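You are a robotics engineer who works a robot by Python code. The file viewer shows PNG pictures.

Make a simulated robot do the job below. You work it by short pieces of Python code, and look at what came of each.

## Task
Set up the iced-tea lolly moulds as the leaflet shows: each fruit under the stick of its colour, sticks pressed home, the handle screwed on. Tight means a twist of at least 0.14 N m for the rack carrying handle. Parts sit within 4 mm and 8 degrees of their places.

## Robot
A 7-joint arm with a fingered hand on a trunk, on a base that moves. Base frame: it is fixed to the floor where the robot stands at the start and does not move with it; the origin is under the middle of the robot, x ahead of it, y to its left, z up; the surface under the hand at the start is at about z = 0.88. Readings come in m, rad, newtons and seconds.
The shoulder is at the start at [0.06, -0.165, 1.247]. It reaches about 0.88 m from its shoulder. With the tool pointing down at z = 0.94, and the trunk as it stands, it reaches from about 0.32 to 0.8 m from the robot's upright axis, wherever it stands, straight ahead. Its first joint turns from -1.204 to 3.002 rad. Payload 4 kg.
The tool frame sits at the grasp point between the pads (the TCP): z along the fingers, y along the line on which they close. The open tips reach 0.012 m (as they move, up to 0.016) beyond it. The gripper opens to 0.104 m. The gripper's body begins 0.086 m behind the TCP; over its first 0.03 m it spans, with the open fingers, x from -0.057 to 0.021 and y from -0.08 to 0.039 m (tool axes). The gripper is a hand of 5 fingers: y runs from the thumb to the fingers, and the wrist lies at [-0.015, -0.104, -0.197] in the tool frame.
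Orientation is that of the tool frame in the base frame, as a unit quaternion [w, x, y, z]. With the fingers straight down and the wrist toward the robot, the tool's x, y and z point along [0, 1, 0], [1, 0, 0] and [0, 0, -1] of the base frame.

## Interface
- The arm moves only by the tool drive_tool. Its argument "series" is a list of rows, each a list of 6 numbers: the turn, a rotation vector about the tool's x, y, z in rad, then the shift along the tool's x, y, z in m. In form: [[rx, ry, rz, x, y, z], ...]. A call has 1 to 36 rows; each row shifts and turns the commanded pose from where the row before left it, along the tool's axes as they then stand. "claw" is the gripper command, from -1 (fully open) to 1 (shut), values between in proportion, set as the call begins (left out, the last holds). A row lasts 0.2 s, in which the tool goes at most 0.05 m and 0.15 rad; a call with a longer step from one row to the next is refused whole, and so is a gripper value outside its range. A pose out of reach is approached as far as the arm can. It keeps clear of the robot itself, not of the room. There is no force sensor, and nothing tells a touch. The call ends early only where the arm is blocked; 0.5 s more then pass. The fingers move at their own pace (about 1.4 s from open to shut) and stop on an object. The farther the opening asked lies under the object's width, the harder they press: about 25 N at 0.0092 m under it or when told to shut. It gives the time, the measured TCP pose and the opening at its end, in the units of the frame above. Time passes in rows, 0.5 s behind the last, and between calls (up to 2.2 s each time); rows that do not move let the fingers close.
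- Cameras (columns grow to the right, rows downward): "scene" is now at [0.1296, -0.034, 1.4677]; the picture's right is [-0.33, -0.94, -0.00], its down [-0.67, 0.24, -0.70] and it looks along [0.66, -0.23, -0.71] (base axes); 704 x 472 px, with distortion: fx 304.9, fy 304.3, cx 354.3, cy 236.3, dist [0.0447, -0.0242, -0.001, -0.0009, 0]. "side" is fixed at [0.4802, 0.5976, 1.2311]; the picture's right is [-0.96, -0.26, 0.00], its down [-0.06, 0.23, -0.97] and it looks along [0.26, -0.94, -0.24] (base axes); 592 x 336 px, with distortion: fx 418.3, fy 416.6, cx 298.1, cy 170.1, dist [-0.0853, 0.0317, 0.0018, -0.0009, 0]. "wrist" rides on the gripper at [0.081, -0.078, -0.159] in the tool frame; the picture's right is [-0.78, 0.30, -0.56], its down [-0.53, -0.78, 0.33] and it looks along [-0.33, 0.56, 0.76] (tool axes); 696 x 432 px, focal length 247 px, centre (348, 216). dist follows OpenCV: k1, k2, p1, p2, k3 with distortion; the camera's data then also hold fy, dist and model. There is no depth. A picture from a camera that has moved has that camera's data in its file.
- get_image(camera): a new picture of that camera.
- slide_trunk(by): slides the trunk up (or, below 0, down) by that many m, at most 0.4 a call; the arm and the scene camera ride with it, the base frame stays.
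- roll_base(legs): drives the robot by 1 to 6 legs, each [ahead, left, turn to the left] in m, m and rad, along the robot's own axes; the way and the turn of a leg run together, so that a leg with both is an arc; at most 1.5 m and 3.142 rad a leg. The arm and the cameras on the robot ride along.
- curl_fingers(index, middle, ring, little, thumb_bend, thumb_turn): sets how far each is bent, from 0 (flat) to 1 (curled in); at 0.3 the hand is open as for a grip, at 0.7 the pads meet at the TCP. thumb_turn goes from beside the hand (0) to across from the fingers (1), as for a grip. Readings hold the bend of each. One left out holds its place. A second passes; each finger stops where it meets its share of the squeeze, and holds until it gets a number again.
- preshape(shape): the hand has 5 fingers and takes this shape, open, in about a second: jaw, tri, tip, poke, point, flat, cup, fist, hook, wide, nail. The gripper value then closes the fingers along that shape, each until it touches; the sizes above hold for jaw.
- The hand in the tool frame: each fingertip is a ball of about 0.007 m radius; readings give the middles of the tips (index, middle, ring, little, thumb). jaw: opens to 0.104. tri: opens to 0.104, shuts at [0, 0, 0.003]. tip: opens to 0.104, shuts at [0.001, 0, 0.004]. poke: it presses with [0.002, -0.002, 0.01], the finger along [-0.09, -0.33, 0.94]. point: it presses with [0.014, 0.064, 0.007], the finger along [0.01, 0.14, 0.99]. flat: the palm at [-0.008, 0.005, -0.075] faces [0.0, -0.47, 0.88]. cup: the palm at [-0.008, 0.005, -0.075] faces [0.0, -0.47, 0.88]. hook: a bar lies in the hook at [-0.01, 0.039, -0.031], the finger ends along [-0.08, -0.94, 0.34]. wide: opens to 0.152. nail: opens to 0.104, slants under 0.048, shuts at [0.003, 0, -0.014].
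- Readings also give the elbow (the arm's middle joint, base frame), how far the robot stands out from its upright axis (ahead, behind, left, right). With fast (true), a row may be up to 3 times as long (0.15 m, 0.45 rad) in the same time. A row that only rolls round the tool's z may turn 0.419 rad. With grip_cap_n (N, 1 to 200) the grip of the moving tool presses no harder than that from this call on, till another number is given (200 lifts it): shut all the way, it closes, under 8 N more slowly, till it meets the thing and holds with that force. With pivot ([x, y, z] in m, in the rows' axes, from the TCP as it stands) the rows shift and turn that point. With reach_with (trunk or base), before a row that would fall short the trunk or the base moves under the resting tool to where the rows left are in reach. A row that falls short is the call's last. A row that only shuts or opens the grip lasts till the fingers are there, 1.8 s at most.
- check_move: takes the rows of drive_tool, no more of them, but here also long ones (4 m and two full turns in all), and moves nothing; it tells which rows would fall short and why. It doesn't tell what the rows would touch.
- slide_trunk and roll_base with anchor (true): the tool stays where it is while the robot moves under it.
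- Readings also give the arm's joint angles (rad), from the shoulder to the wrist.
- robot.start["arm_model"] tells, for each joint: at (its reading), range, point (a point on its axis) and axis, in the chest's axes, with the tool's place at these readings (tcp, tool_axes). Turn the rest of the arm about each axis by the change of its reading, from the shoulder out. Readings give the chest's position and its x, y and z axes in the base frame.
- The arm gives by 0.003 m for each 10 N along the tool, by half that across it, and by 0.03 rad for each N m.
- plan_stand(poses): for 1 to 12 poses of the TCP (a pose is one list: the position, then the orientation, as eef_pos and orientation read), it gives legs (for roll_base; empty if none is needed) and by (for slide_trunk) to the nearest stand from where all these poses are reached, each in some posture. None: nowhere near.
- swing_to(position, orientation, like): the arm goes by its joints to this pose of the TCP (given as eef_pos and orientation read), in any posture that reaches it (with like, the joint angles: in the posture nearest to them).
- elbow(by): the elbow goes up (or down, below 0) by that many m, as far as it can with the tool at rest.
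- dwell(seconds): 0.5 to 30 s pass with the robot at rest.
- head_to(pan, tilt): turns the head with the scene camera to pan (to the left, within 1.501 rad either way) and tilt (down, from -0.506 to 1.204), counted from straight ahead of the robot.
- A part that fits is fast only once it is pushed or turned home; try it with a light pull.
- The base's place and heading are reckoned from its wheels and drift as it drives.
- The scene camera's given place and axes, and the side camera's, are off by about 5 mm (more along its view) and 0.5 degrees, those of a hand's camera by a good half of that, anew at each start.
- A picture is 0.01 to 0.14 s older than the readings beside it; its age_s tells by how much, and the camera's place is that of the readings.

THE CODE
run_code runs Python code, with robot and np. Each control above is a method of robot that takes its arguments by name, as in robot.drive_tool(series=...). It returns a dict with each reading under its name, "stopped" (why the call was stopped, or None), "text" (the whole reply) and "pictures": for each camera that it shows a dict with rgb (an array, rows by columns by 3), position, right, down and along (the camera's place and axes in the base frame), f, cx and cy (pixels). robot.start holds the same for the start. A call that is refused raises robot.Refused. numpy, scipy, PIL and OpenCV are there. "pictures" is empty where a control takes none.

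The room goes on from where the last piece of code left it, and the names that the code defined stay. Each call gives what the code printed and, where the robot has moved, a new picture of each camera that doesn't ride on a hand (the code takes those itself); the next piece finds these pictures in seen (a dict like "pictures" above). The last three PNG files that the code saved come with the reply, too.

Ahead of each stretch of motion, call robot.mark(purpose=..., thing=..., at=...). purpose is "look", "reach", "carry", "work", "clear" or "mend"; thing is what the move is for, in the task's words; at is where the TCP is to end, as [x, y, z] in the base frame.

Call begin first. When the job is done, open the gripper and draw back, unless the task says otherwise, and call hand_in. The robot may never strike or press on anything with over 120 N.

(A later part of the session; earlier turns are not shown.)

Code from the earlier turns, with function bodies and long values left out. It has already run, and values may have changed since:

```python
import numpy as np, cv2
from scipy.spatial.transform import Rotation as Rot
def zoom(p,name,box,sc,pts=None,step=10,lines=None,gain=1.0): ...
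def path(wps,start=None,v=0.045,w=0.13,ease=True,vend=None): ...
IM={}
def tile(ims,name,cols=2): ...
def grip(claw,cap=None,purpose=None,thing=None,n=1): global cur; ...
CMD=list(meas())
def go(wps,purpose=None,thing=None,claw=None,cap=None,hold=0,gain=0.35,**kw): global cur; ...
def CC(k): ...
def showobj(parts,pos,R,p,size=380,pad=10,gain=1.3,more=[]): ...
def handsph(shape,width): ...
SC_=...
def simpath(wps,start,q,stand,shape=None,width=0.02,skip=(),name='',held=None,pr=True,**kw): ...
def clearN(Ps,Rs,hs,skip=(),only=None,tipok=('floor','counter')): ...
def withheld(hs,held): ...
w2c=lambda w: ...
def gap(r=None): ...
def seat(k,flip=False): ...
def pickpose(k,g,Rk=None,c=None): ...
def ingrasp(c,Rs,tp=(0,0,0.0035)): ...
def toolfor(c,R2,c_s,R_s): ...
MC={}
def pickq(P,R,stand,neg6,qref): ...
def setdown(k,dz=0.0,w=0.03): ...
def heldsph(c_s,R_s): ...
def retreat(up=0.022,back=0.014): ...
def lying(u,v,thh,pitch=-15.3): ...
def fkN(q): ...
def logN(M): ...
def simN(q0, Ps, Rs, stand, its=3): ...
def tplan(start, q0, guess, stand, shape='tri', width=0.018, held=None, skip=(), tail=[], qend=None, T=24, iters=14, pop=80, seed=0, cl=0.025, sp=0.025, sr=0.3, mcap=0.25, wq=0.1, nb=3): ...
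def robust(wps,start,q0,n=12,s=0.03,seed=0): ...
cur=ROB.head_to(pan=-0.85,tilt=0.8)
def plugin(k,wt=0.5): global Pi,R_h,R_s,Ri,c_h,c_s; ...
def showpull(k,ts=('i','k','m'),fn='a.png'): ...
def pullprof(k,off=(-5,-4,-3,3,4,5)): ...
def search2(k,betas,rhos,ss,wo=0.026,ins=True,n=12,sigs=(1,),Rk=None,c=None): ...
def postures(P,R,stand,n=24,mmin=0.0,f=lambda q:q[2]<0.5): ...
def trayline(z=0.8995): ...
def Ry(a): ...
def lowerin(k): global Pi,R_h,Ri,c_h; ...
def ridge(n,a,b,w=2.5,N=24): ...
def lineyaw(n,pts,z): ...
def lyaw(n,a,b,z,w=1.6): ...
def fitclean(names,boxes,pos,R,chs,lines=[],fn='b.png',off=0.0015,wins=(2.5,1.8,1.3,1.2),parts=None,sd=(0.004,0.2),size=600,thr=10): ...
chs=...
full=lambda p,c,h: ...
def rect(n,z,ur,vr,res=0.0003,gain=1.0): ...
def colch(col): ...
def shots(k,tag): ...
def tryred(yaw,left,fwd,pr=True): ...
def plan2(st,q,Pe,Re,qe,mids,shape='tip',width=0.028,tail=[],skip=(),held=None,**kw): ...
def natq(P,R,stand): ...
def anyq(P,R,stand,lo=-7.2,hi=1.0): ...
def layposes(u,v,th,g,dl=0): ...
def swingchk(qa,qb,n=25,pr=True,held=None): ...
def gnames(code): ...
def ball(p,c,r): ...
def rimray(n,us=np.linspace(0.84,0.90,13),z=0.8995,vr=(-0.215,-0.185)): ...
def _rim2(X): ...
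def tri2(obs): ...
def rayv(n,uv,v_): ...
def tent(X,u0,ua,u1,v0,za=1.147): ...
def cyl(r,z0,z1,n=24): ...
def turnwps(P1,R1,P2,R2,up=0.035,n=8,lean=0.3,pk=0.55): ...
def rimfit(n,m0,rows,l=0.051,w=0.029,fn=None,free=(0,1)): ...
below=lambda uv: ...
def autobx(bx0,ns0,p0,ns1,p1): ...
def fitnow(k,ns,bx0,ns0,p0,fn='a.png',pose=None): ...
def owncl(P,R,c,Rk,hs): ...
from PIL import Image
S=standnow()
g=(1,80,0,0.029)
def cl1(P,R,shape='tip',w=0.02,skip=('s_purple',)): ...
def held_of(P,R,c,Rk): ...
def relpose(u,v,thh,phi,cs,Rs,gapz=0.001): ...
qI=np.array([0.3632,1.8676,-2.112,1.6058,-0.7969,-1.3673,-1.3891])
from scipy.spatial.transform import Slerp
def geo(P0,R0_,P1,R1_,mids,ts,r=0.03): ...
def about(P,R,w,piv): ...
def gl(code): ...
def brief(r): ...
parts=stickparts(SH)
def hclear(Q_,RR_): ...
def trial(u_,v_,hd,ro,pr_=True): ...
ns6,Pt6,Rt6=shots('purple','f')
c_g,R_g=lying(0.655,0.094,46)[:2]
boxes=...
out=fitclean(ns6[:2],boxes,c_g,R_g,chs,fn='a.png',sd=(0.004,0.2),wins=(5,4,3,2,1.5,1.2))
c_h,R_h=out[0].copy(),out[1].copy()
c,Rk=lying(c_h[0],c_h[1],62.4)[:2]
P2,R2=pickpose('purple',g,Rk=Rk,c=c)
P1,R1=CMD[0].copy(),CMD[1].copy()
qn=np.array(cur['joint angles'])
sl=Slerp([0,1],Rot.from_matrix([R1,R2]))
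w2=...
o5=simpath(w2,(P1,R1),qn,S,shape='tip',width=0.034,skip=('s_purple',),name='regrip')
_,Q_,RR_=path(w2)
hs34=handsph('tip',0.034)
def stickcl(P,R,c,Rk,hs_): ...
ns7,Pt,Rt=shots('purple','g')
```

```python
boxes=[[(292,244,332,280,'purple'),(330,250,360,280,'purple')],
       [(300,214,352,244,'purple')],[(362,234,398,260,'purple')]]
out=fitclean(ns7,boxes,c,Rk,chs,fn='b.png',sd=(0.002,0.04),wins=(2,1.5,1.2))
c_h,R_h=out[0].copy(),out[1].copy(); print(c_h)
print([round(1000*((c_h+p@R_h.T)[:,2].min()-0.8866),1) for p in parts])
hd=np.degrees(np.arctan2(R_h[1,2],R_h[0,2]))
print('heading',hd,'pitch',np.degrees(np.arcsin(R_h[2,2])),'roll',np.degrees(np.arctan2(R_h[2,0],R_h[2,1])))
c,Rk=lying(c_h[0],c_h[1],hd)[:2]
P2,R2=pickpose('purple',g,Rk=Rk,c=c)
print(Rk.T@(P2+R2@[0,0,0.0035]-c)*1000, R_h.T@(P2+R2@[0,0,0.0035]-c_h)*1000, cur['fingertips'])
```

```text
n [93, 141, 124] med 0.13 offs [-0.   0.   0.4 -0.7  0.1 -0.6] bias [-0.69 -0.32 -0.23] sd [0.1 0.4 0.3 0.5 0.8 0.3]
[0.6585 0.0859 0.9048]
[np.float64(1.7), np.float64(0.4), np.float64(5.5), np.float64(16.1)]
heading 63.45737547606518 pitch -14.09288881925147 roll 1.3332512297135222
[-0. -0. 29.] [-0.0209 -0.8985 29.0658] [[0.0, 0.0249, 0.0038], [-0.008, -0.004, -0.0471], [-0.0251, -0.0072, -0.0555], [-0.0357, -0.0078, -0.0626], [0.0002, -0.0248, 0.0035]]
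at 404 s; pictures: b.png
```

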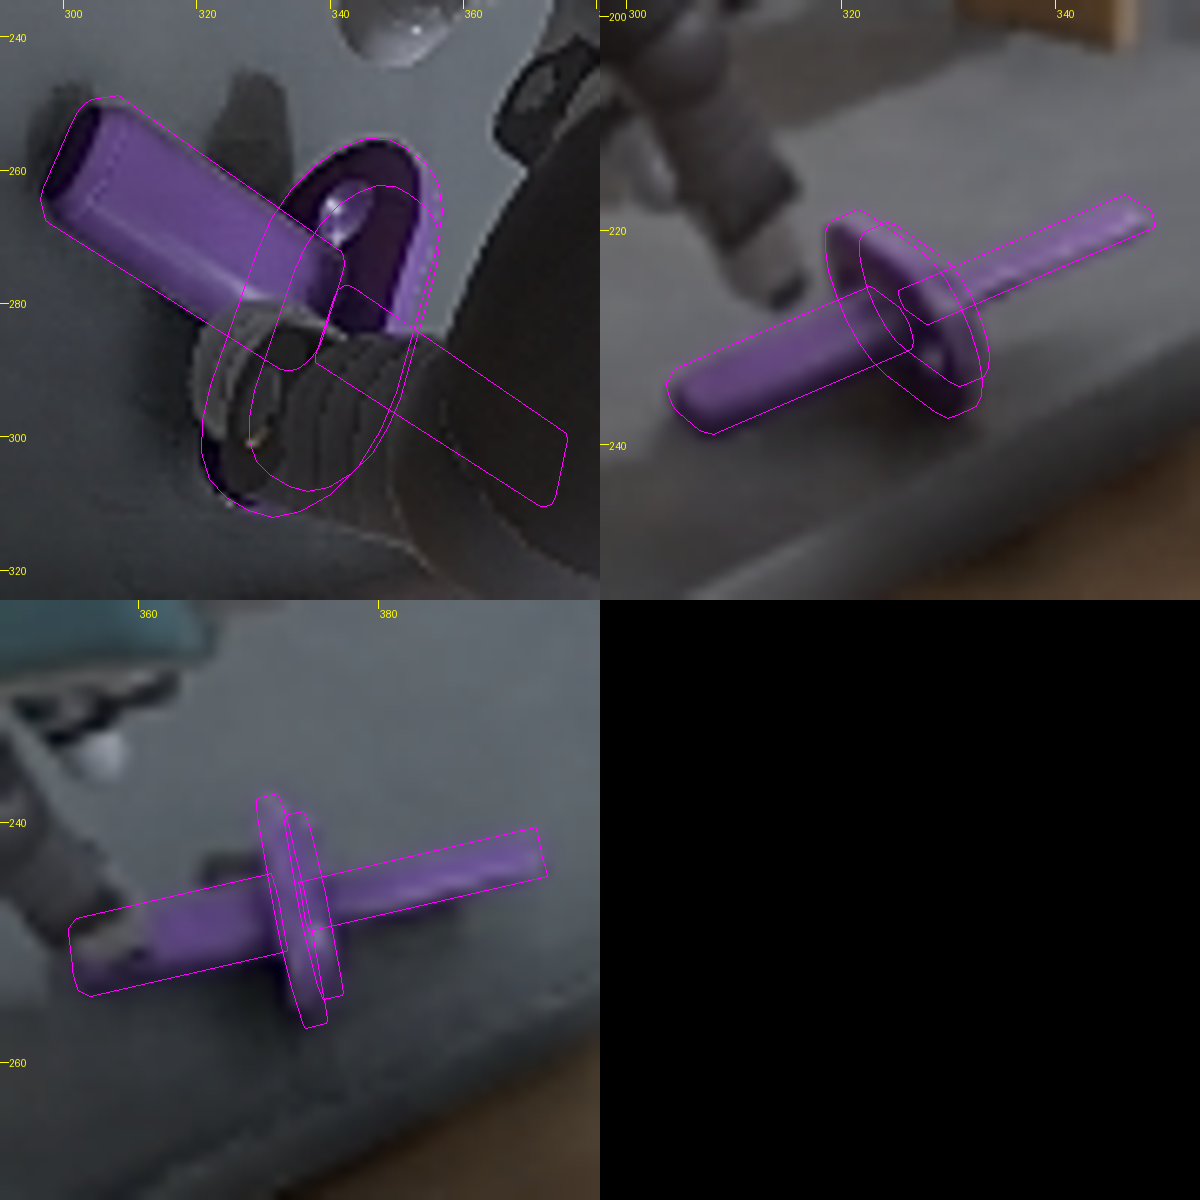

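```python
P2g=P2-Rk[:,1]*0.0008
go([(P2g-R2[:,2]*0.010,R2,0.004),(P2g,R2)],'reach','purple stick',v=0.025)
ns8,Pt,Rt=shots('purple','g2')
print(Rk.T@(Pt+Rt@[0,0,0.0035]-c)*1000)
tile([showobj(parts,c,Rk,CC(n),size=600,pad=25,gain=1.6) for n in ns8],'a.png',cols=3)
```

```text
t 406.5 stop None P [0.6724 0.1118 0.8999] w 0.0336 q [ 1.2   1.36 -1.67  1.92  0.6  -1.48  1.4 ]
  err mm [ 1.1 -0.3 -0.1] deg [-0.01  0.01 -0.14] rows 8  eef-cam [-0.7  0.1  1.6]
[-0.7527 -0.85   29.1985]
at 407 s; pictures: scene, side, a.png
```

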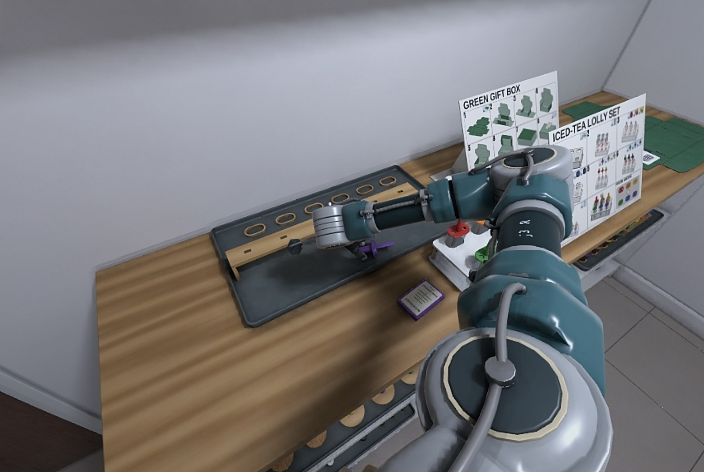

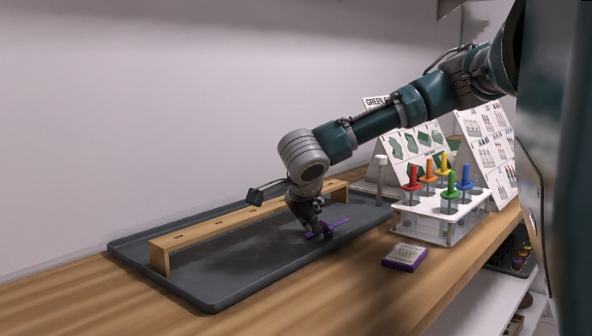

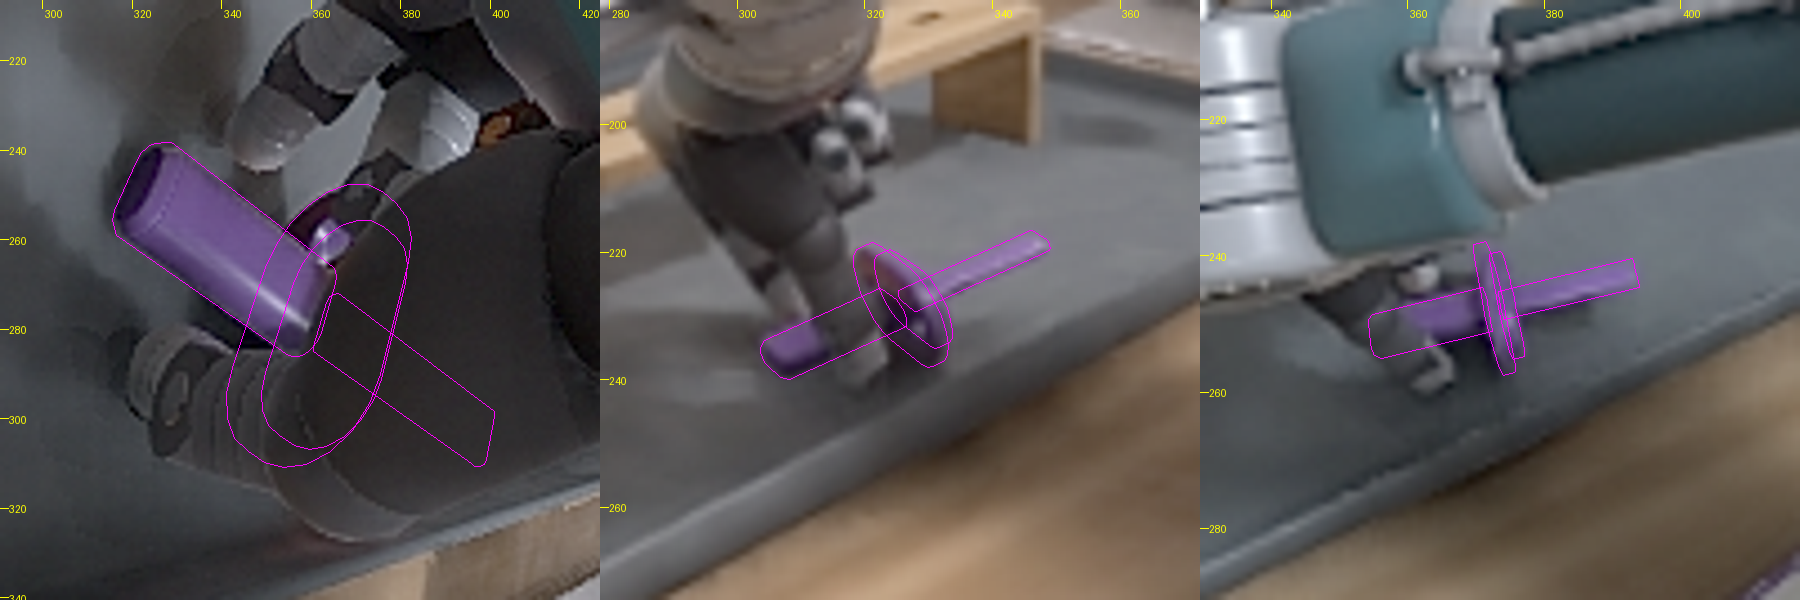

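```python
grip(1,11,'reach','purple stick')
print(gap())
ns9,Pt,Rt=shots('purple','g3')
tile([showobj(parts,c,Rk,CC(n),size=600,pad=25,gain=1.6) for n in ns9],'a.png',cols=3)
```

```text
t 408.2 stop None P [0.6724 0.1122 0.9   ] w 0.0158 q [ 1.2   1.36 -1.67  1.92  0.6  -1.48  1.41]
  tips [[0.0003, 0.0136, 0.0033], [-0.0081, -0.0029, -0.0527], [-0.025, -0.0066, -0.06], [-0.0362, -0.0076, -0.0656], [-0.0002, -0.0134, 0.0022]] [0.64, 0.96, 0.98, 0.99, 0.65, 1.0]
0.0127
at 408 s; pictures: scene, side, a.png
```

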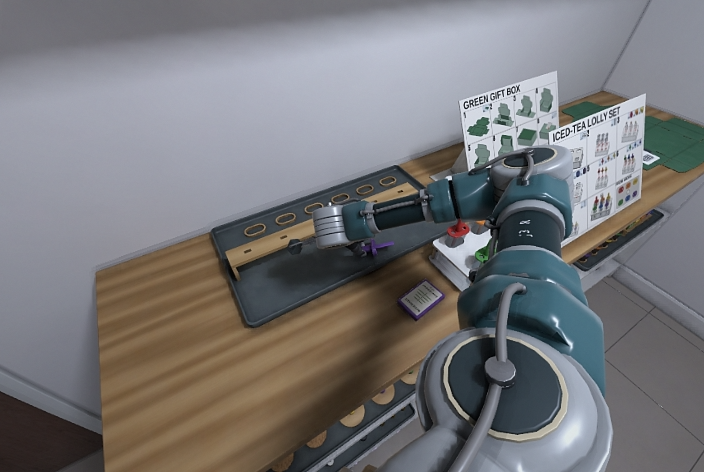

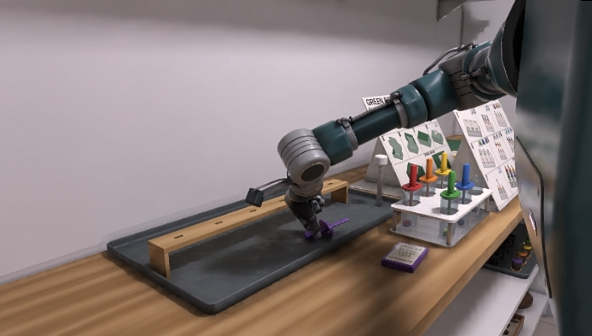

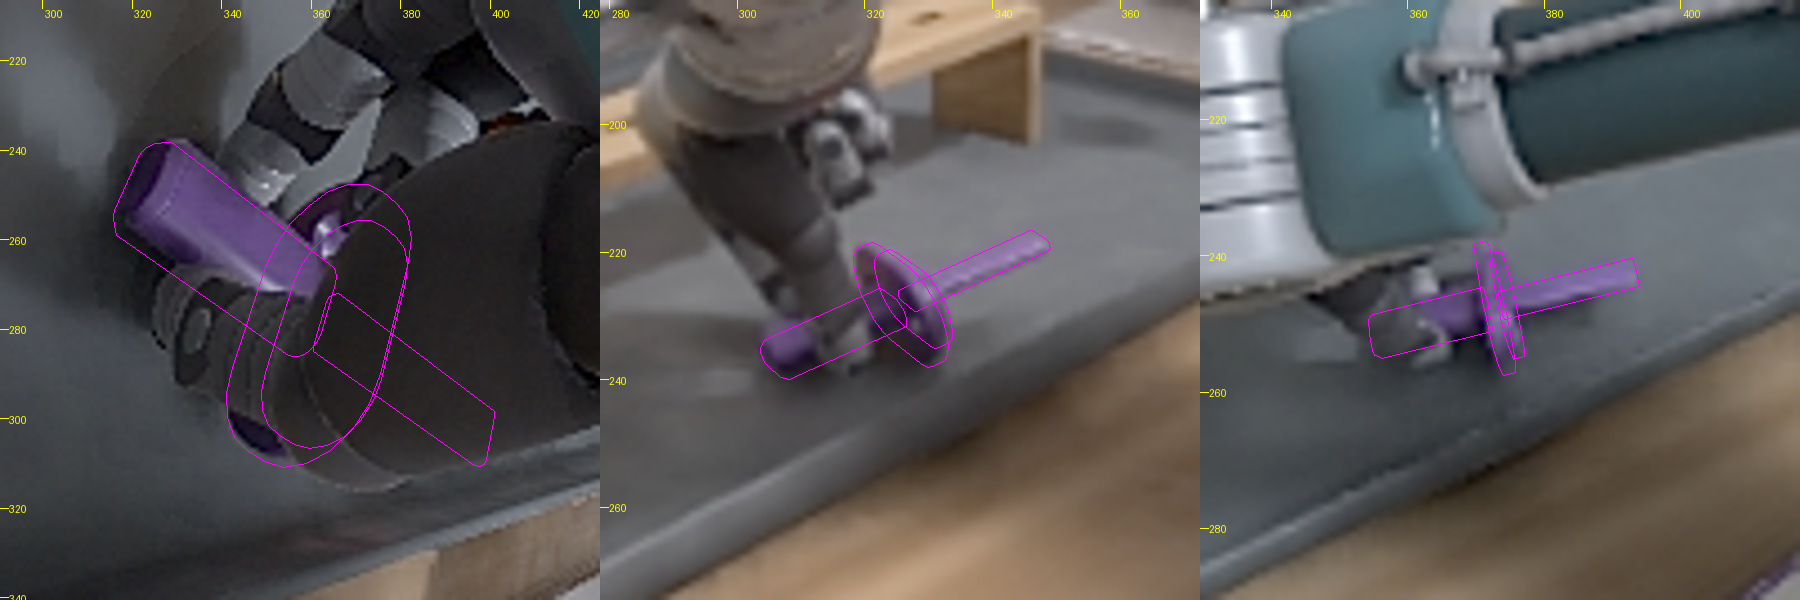

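```python
c_s,R_s=held_of(Pt,Rt,c,Rk); hld=heldsph(c_s,R_s); ingrasp(c_s,R_s)
cS,RS=seat('purple')
Pi,Ri=toolfor(cS,RS,c_s,R_s); print(cS,Pi,Ri.round(2))
if Ri[0,2]<0:
    cS,RS=seat('purple',True); Pi,Ri=toolfor(cS,RS,c_s,R_s); print('flip',Pi,Ri.round(2))
P0,Ra=CMD[0].copy(),CMD[1].copy(); qn=np.array(cur['joint angles'])
lift=[(P0+[0,0,0.035],Ra,0.02)]
oL=simpath(lift,(P0,Ra),qn,S,shape='tip',width=0.016,skip=('s_purple',),name='lift',held=hld)
Pe=Pi+[0,0,0.07]
qe=pickq(Pe,Ri,S,True,qI); print(qe)
best=None
for sd_ in (0,1):
    res=plan2(oL[0],oL[1],Pe,Ri,qe,[(0.63,0.08,1.03),(0.54,-0.04,1.12),(0.47,-0.19,1.12)],shape='tip',width=0.016,tail=[(Pi+[0,0,0.063],Ri),(Pi,Ri)][:1],skip=('s_purple',),held=hld,seed=sd_)
    Wt=lift+[(w[0],w[1]) for w in res][:-1]+[(Pi+[0,0,0.063],Ri)]
    o2=simpath(Wt,(P0,Ra),qn,S,shape='tip',width=0.016,skip=('s_purple',),name='carry',held=hld,w=0.145)
    robust(Wt,(P0,Ra),qn)
    globals()['Wt%d'%sd_]=Wt
```

```text
tips centre in stick frame mm [-0.7 -0.8 29.3]  beta 80.0  h.y -0.1  rho -0.0
[ 0.463  -0.2382  0.9762] [ 0.4603 -0.2389  1.0061] [[ 0.17 -0.    0.98]
 [-0.   -1.   -0.  ]
 [ 0.98 -0.   -0.17]]
lift       rows 2 ikerr 0.0mm jm 0.49 arm 0.147 body 0.182 dq 0.03 q [ 1.25  1.4  -1.64  1.94  0.65 -1.52  1.34] E [0.4  0.   1.23] {'floor': 16.5, 'rim': 17.2, 'counter': 20.6}
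[ 0.3592  2.0866 -2.0273  1.7268 -0.8916 -1.2512 -1.3937]
tplan cost 1.305 qend [ 0.35  2.06 -2.03  1.72 -0.88 -1.27 -1.39] margin 0.33 path [[0.654, 0.077, 0.975], [0.628, 0.028, 1.017], [0.587, -0.043, 1.072], [0.548, -0.111, 1.101], [0.51, -0.178, 1.12], [0.489, -0.21, 1.132], [0.475, -0.229, 1.116], [0.46, -0.239, 1.076]]
carry      rows 33 ikerr 0.0mm jm 0.33 arm 0.116 body 0.153 dq 0.18 q [ 0.34  2.06 -2.03  1.72 -0.88 -1.27 -1.39] E [ 0.27 -0.01  1.39] {'cups': 11.2, 'floor': 14.2, 'rim': 16.7}
robust q range [ 0.31  2.03 -2.05  1.7  -0.91 -1.3  -1.4   0.32] [ 0.36  2.07 -2.02  1.73 -0.86 -1.25 -1.36  0.34]
tplan cost 1.299 qend [ 0.34  2.06 -2.03  1.72 -0.87 -1.27 -1.39] margin 0.34 path [[0.658, 0.08, 0.975], [0.631, 0.028, 1.019], [0.585, -0.047, 1.077], [0.538, -0.115, 1.106], [0.494, -0.175, 1.118], [0.472, -0.199, 1.125], [0.464, -0.219, 1.109], [0.46, -0.239, 1.076]]
carry      rows 33 ikerr 0.0mm jm 0.34 arm 0.123 body 0.152 dq 0.19 q [ 0.33  2.05 -2.03  1.72 -0.87 -1.28 -1.38] E [ 0.27 -0.01  1.39] {'cups': 11.2, 'floor': 14.1, 'rim': 16.6}
robust q range [ 0.3   2.03 -2.04  1.7  -0.9  -1.31 -1.39  0.33] [ 0.35  2.07 -2.02  1.73 -0.85 -1.26 -1.36  0.34]
at 408 s; pictures: none, as the robot has not moved
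```

```python
hsH=withheld(handsph('tip',0.016),hld)
for Wt in (Wt0,Wt1):
    _,Q_,RR_=path(Wt,w=0.145); Q_=np.array(Q_); RR_=np.array(RR_)
    print({kk:round(1000*float(clearN(Q_,RR_,hsH,only=[kk]).min())) for kk in SC_ if kk not in('s_purple','floor','counter','wall','shelf','rings','legs')})
```

```text
{'rim': 18, 'bench': 25, 'rack': 44, 'cups': 11, 'handle': 103, 'leaflet': 52, 'gleaf': 154, 'packet': 116, 's_yellow': 39, 's_red': 33, 's_orange': 44, 's_green': 42, 's_blue': 22, 'rim2': 177}
{'rim': 18, 'bench': 25, 'rack': 44, 'cups': 11, 'handle': 105, 'leaflet': 52, 'gleaf': 162, 'packet': 116, 's_yellow': 50, 's_red': 35, 's_orange': 49, 's_green': 36, 's_blue': 18, 'rim2': 178}
at 408 s; pictures: none, as the robot has not moved
```

```python
go(Wt0,'carry','purple stick',w=0.145)
print(gap())
nsh,Pt,Rt=shots('purple','h')
c_e,R_e=Pt+Rt@c_s,Rt@R_s
tile([showobj(parts,c_e,R_e,CC(n),size=600,pad=25,gain=1.4) for n in nsh],'a.png',cols=3)
Image.fromarray(IM[nsh[0]]['rgb']).resize((1392,864),Image.LANCZOS).save('b.png')
```

```text
t 415.9 stop None P [ 0.4586 -0.2394  1.0699] w 0.0152 q [ 0.35  2.08 -2.04  1.74 -0.88 -1.28 -1.4 ]
  err mm [-1.6  0.1  1. ] deg [ 0.3  -0.44 -0.14] rows 33  eef-cam [-0.1 -1.3 -0.4]
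0.0125
at 416 s; pictures: scene, side, a.png, b.png
```

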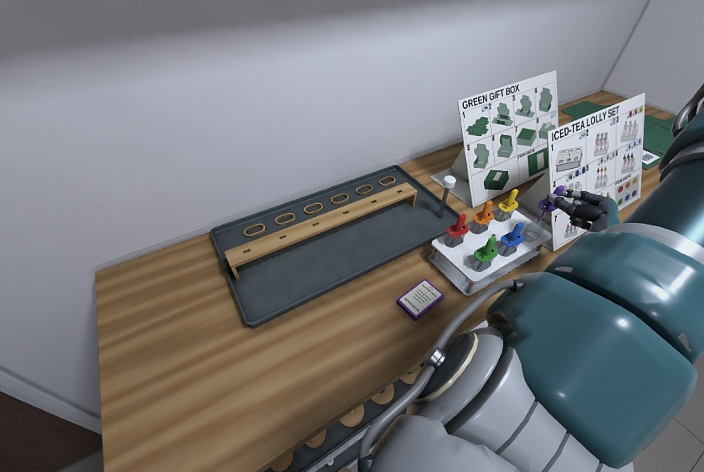

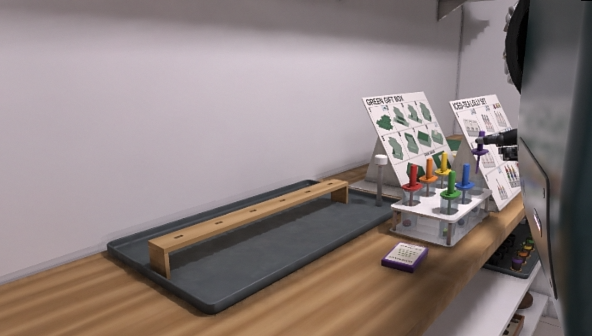

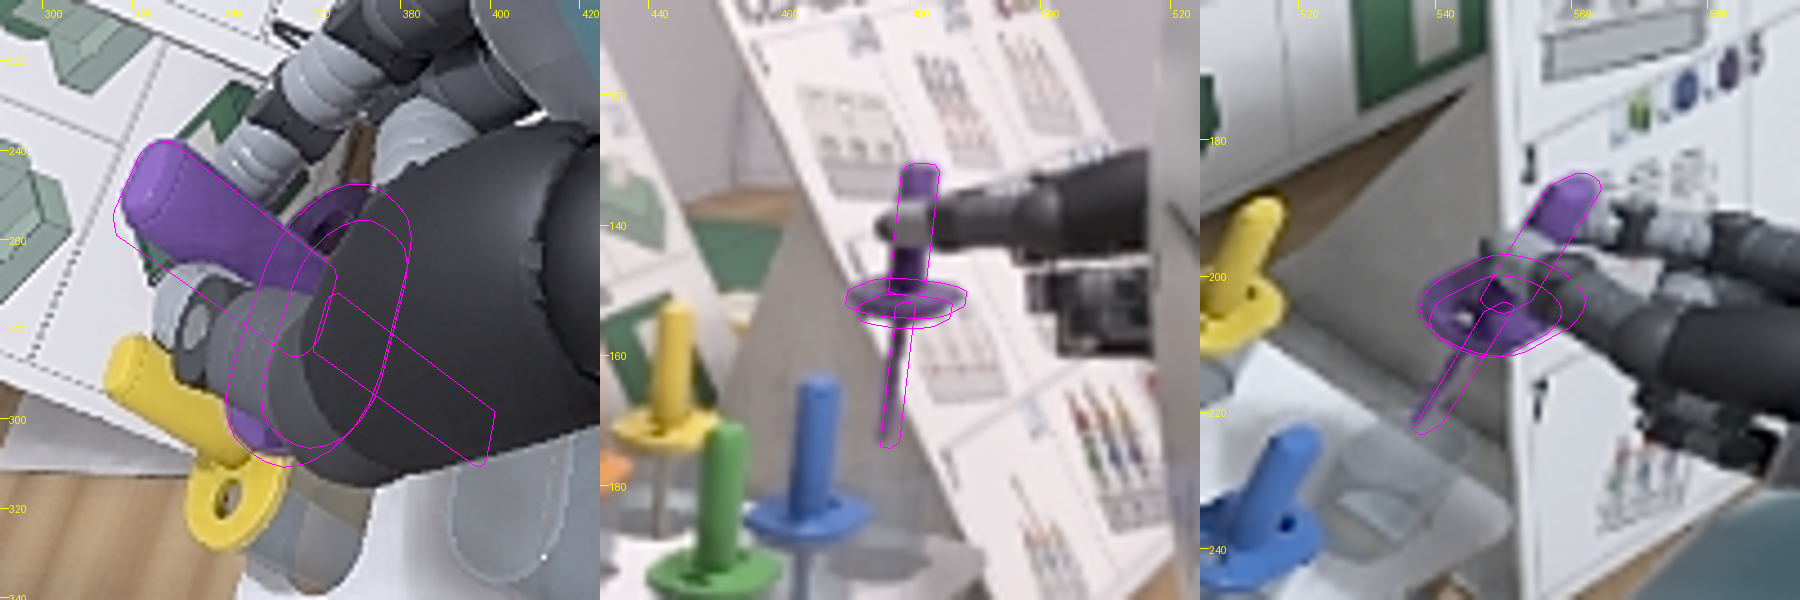

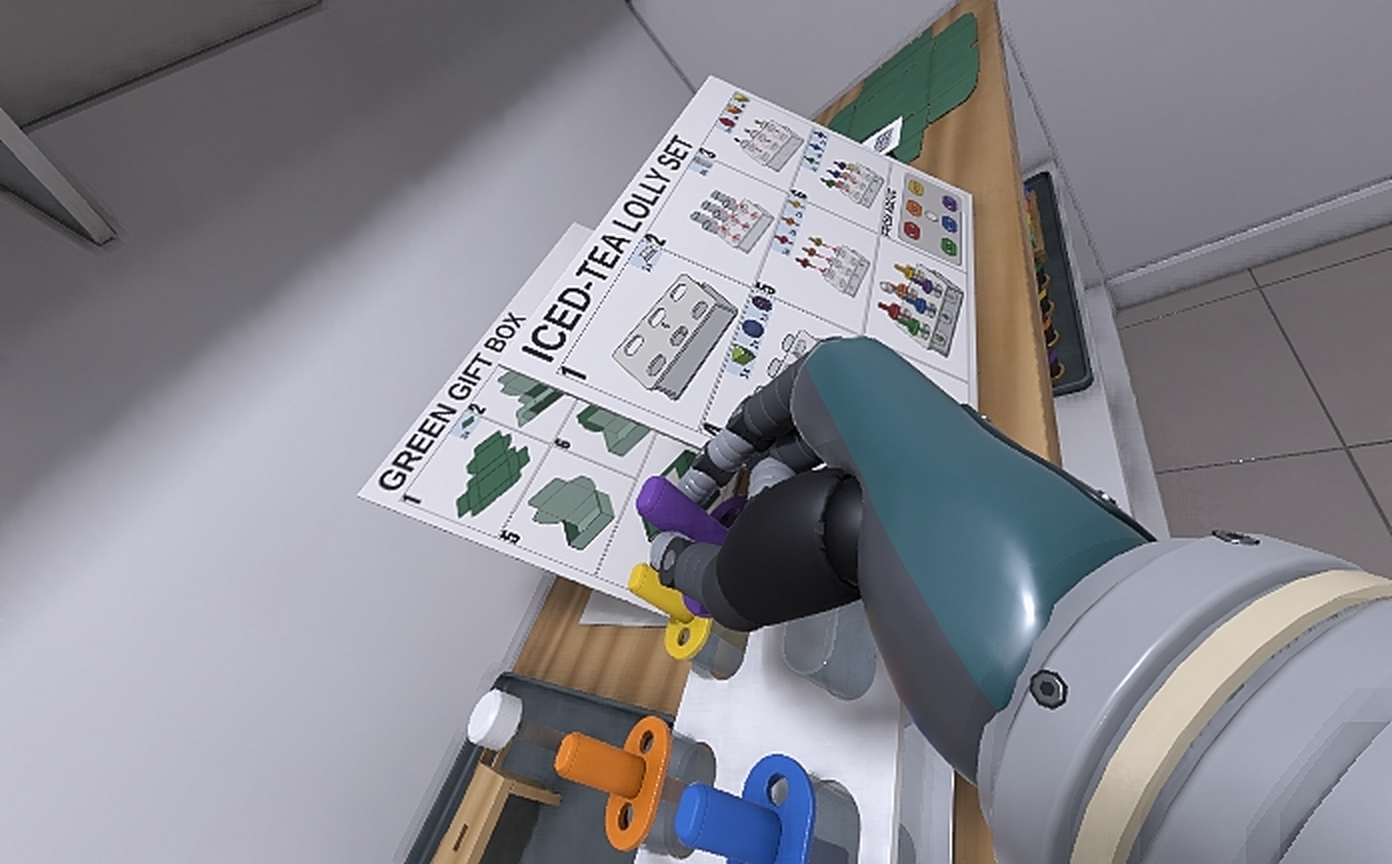

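```python
print(chs['g'](np.array([[[10,100,200]]],np.uint8)),chs['dark'](np.array([[[10,100,200]]],np.uint8)))
bxh=[[(310,234,332,256,'g'),(332,238,358,262,'purple'),(318,256,334,266,'purple'),(352,244,372,256,'purple'),(338,296,358,314,'purple')],
     [(476,127,487,135,'g'),(467,143,492,158,'g'),(472,158,484,177,'g')],
     [(552,182,568,190,'g'),(551,186,560,195,'purple'),(535,197,546,213,'g'),(544,208,559,214,'g'),(533,213,548,226,'purple')]]
out=fitclean(nsh,bxh,c_e,R_e,chs,fn='a.png',sd=(0.003,0.15),wins=(2.5,1.8,1.3,1.2))
ph=(out[0].copy(),out[1].copy())
print(ph[0],np.degrees(Rot.from_matrix(ph[1]@RS.T).as_rotvec()))
ingrasp(*held_of(Pt,Rt,*ph))
zoom(IM[nsh[0]],'b.png',(380,300,450,360),14,gain=1.2)
```

```text
[[-10.]] [[-200.]]
n [93, 0, 49] med 0.14 offs [ 0.  -0.  -0.  -0.  -0.3 -0.4] bias [-0.43  0.   -0.05] sd [0.4 0.2 0.4 0.2 0.2 0.8]
[ 0.4632 -0.2387  1.0403] [ 1.8893 -2.2069  2.3908]
  tips centre in stick frame mm [ 0.8 -0.6 28.9]  beta 78.1  h.y 1.6  rho 2.4
at 416 s; pictures: a.png, b.png
```

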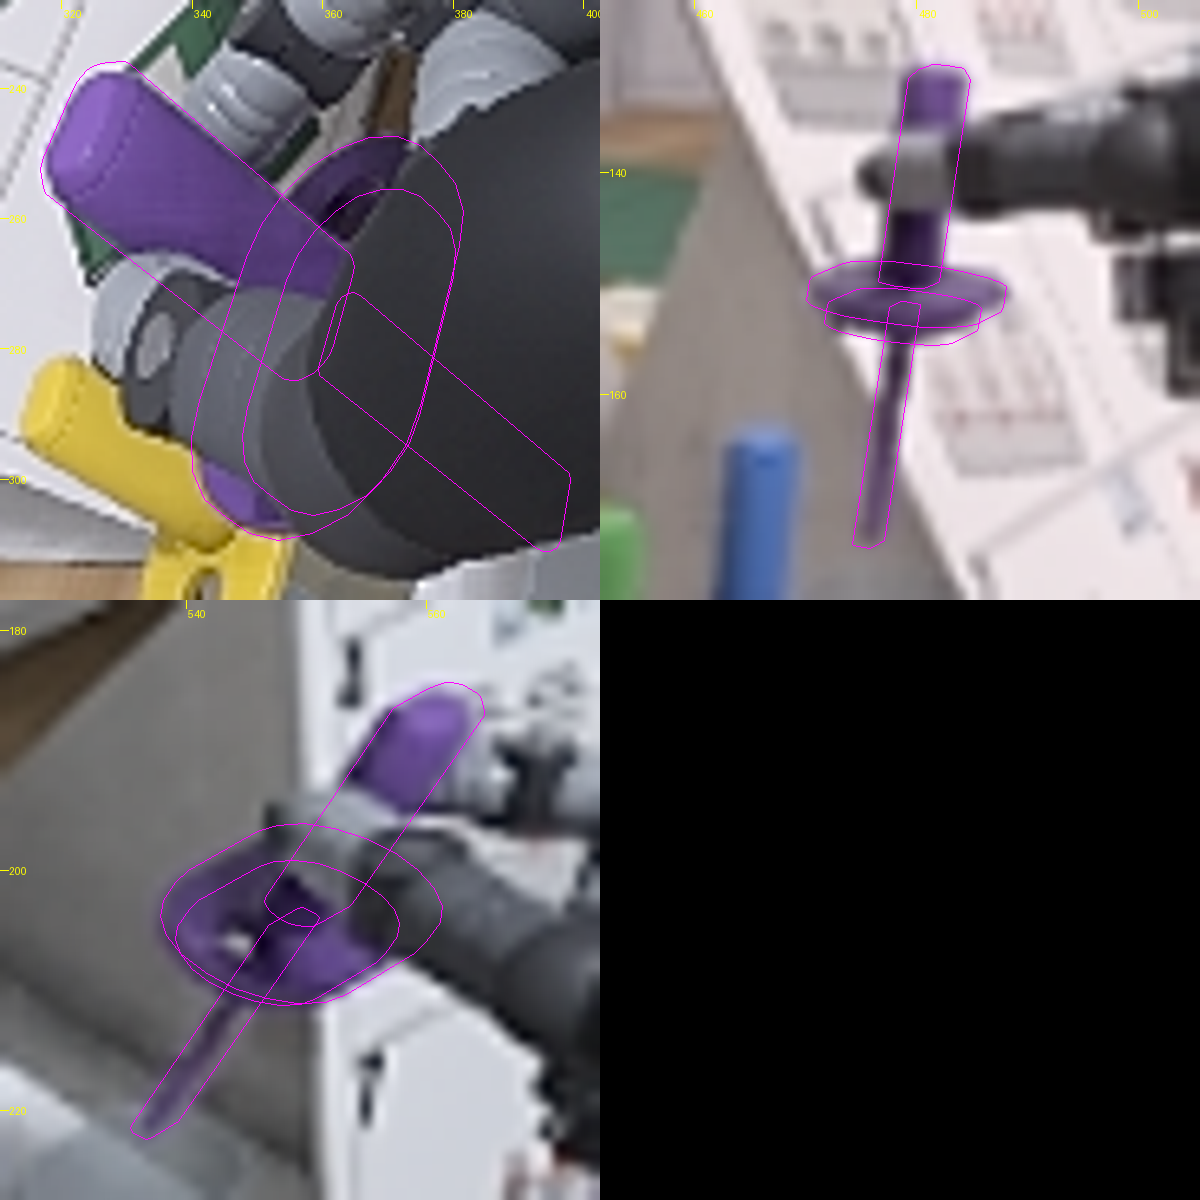

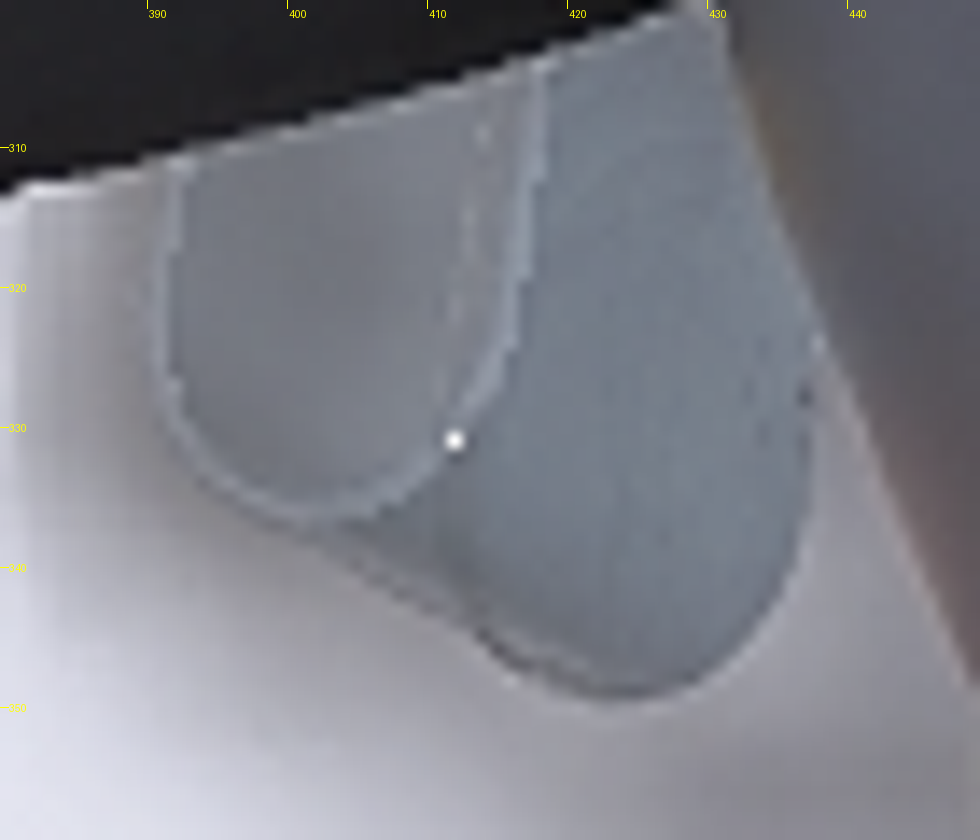

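```python
chs['ng']=lambda a:-a[...,1].astype(float)
bxh=[[(310,234,330,254,'ng'),(332,238,358,262,'purple'),(318,256,334,266,'purple'),(352,244,372,256,'purple'),(338,296,358,314,'purple')],
     [(476,127,487,135,'ng'),(467,146,492,158,'ng'),(472,158,484,177,'ng')],
     [(552,182,568,190,'ng'),(535,197,546,213,'ng'),(544,208,559,214,'ng'),(533,213,548,226,'ng')]]
out=fitclean(nsh,bxh,ph[0],ph[1],chs,fn='a.png',sd=(0.003,0.15),wins=(2.0,1.8,1.3,1.2))
ph=(out[0].copy(),out[1].copy())
print(ph[0],np.degrees(Rot.from_matrix(ph[1]@RS.T).as_rotvec()))
ingrasp(*held_of(Pt,Rt,*ph))
below=lambda uv:(uv[:,1]>311.5-(uv[:,0]-390)*0.26+2.5)
try:
    r_=rimfit(nsh[0],cS.copy(),below,fn='b.png'); print(r_)
except Exception as e:
    import traceback; traceback.print_exc()
```

```text
n [113, 121, 112] med 0.18 offs [ 0.  -0.   0.4 -1.1 -1.4  0.7] bias [-0.27 -0.22 -0.23] sd [0.3 0.1 0.2 0.1 0.1 0.6]
[ 0.4636 -0.239   1.0398] [ 1.836  -1.4375  2.1827]
  tips centre in stick frame mm [ 1.2  0.2 29.4]  beta 78.9  h.y 1.6  rho 2.2
rim n 47 med 0.11 [ 0.5 -0.2  0.   0. ]
[ 0.4635 -0.2384  0.9762]
at 416 s; pictures: a.png
```

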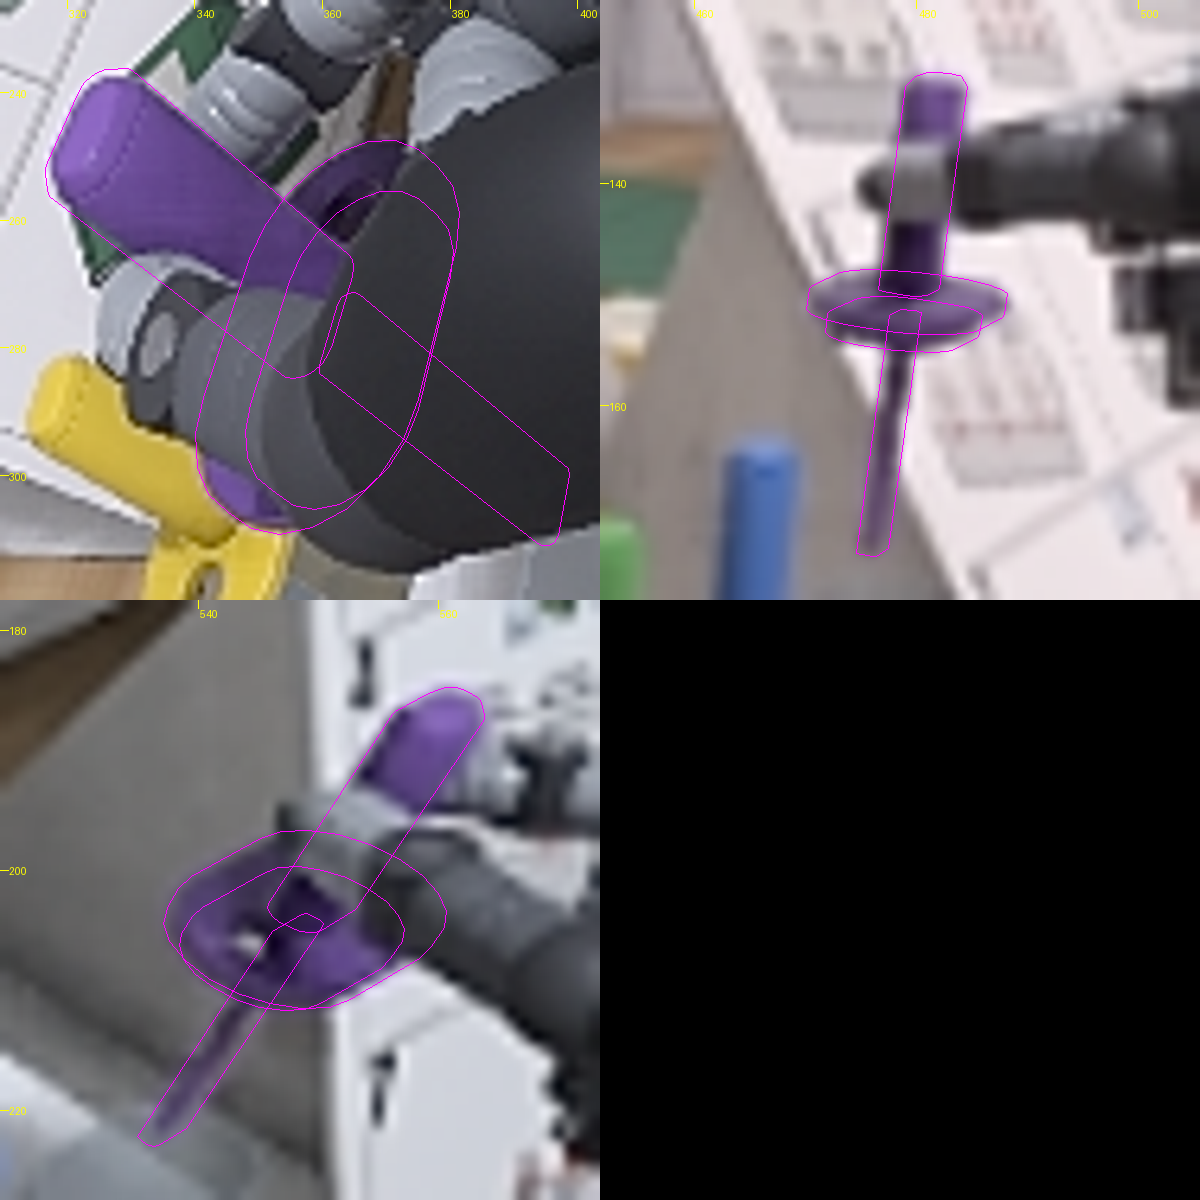

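```python
k='purple'
MC[k]=np.array([0.4640,-0.2384,0.9762])
c_s,R_s=held_of(Pt,Rt,*ph)
Pi,Ri=toolfor(MC[k],RS,c_s,R_s); print(Pi,np.degrees(Rot.from_matrix(Ri@CMD[1].T).as_rotvec()))
qn=np.array(cur['joint angles'])
w=[(Pi+[0,0,0.052],Ri,0.004),(Pi+[0,0,0.0078],Ri)]
simpath(w,(CMD[0],CMD[1]),qn,S,shape='tip',width=0.016,skip=('s_purple',),name='down')
go(w,'carry','purple stick',v=0.02)
nsj,Pt,Rt=shots(k,'j')
pj=fitnow(k,nsj,bxh,nsh,ph)
zoom(IM[nsj[1]],'b.png',(452,150,500,215),14,gain=1.2)
```

```text
[ 0.4604 -0.2371  1.0062] [-1.7417  1.2936 -2.2264]
down       rows 5 ikerr 0.0mm jm 0.47 arm 0.152 body 0.164 dq 0.08 q [ 0.39  1.91 -2.09  1.66 -0.77 -1.34 -1.47] E [ 0.29 -0.03  1.34] {'cups': 27.5, 'rack': 38.8, 's_blue': 40.0}
t 417.8 stop None P [ 0.4603 -0.2366  1.0122] w 0.0152 q [ 0.38  1.93 -2.08  1.69 -0.77 -1.35 -1.48]
  err mm [ 0.   0.5 -1.7] deg [ 0.08 -0.12 -0.34] rows 7  eef-cam [-0.4 -0.  -0.4]
Traceback (most recent call last):
  File "code312", line 10, in <module>
    pj=fitnow(k,nsj,bxh,nsh,ph)
  File "code267", line 4, in fitnow
    bx=autobx(bx0,ns0,p0,ns,p2);bx[0]=bx0[0]
  File "code266", line 10, in autobx
    d=proj(CC(n1),frT(p1))[0]-proj(CC(n0),frT(p0))[0];o.append([(x0+d[0],y0+d[1],x1+d[0],y1+d[1],ch) for x0,y0,x1,y1,ch in b])
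                                          ~~~^^^^
  File "code5", line 5, in frT
    def frT(T): T=np.asarray(T,float); return T[...,0:1]*U+T[...,1:2]*V+T[...,2:3]*EZ
                  ~~~~~~~~~~^^^^^^^^^
ValueError: setting an array element with a sequence. The requested array has an inhomogeneous shape after 2 dimensions. The detected shape was (2, 3) + inhomogeneous part.
at 418 s; pictures: scene, side
```

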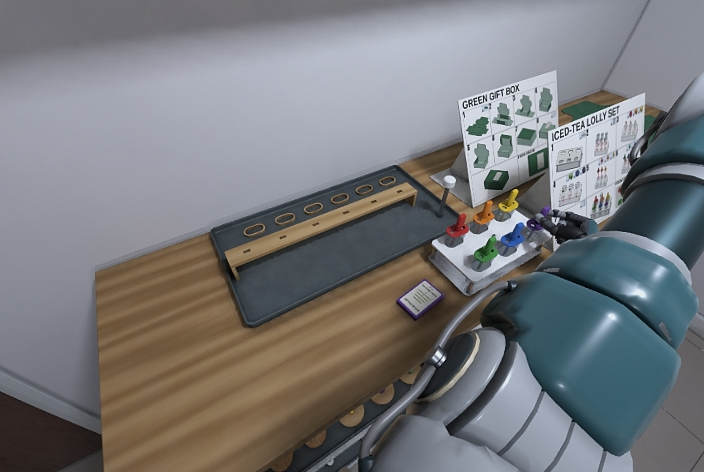

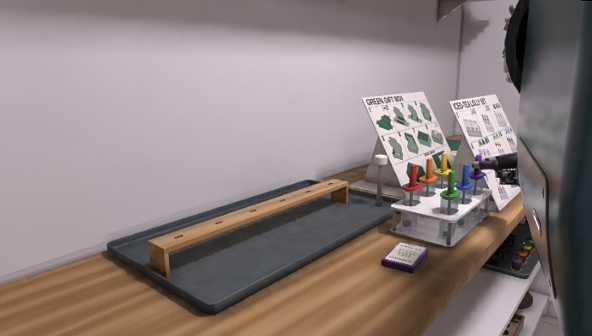

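```python
pj=fitnow(k,nsj,bxh,nsh,ph[0])
zoom(IM[nsj[1]],'b.png',(452,150,500,215),14,gain=1.2)
zoom(IM[nsj[0]],'c.png',(300,225,420,345),8,gain=1.2)
```

```text
n [108, 106, 87] med 0.17 offs [ 0.   0.   0.1 -1.3 -0.9  0. ] bias [-0.57 -0.3  -0.16] sd [0.3 0.2 0.3 0.2 0.1 0.6]
n [108, 106, 87] med 0.17 offs [ 0.   0.   0.1 -1.4 -0.9  0. ] bias [-0.58 -0.3  -0.16] sd [0.3 0.2 0.3 0.1 0.1 0.6]
stick-seat [-0.3  0.3  7. ] [-0.5 -1.4 -2.1] gap 0.0125
  tips centre in stick frame mm [ 0.9 -0.8 29.1]  beta 77.6  h.y 1.1  rho 0.4
at 418 s; pictures: a.png, b.png, c.png
```

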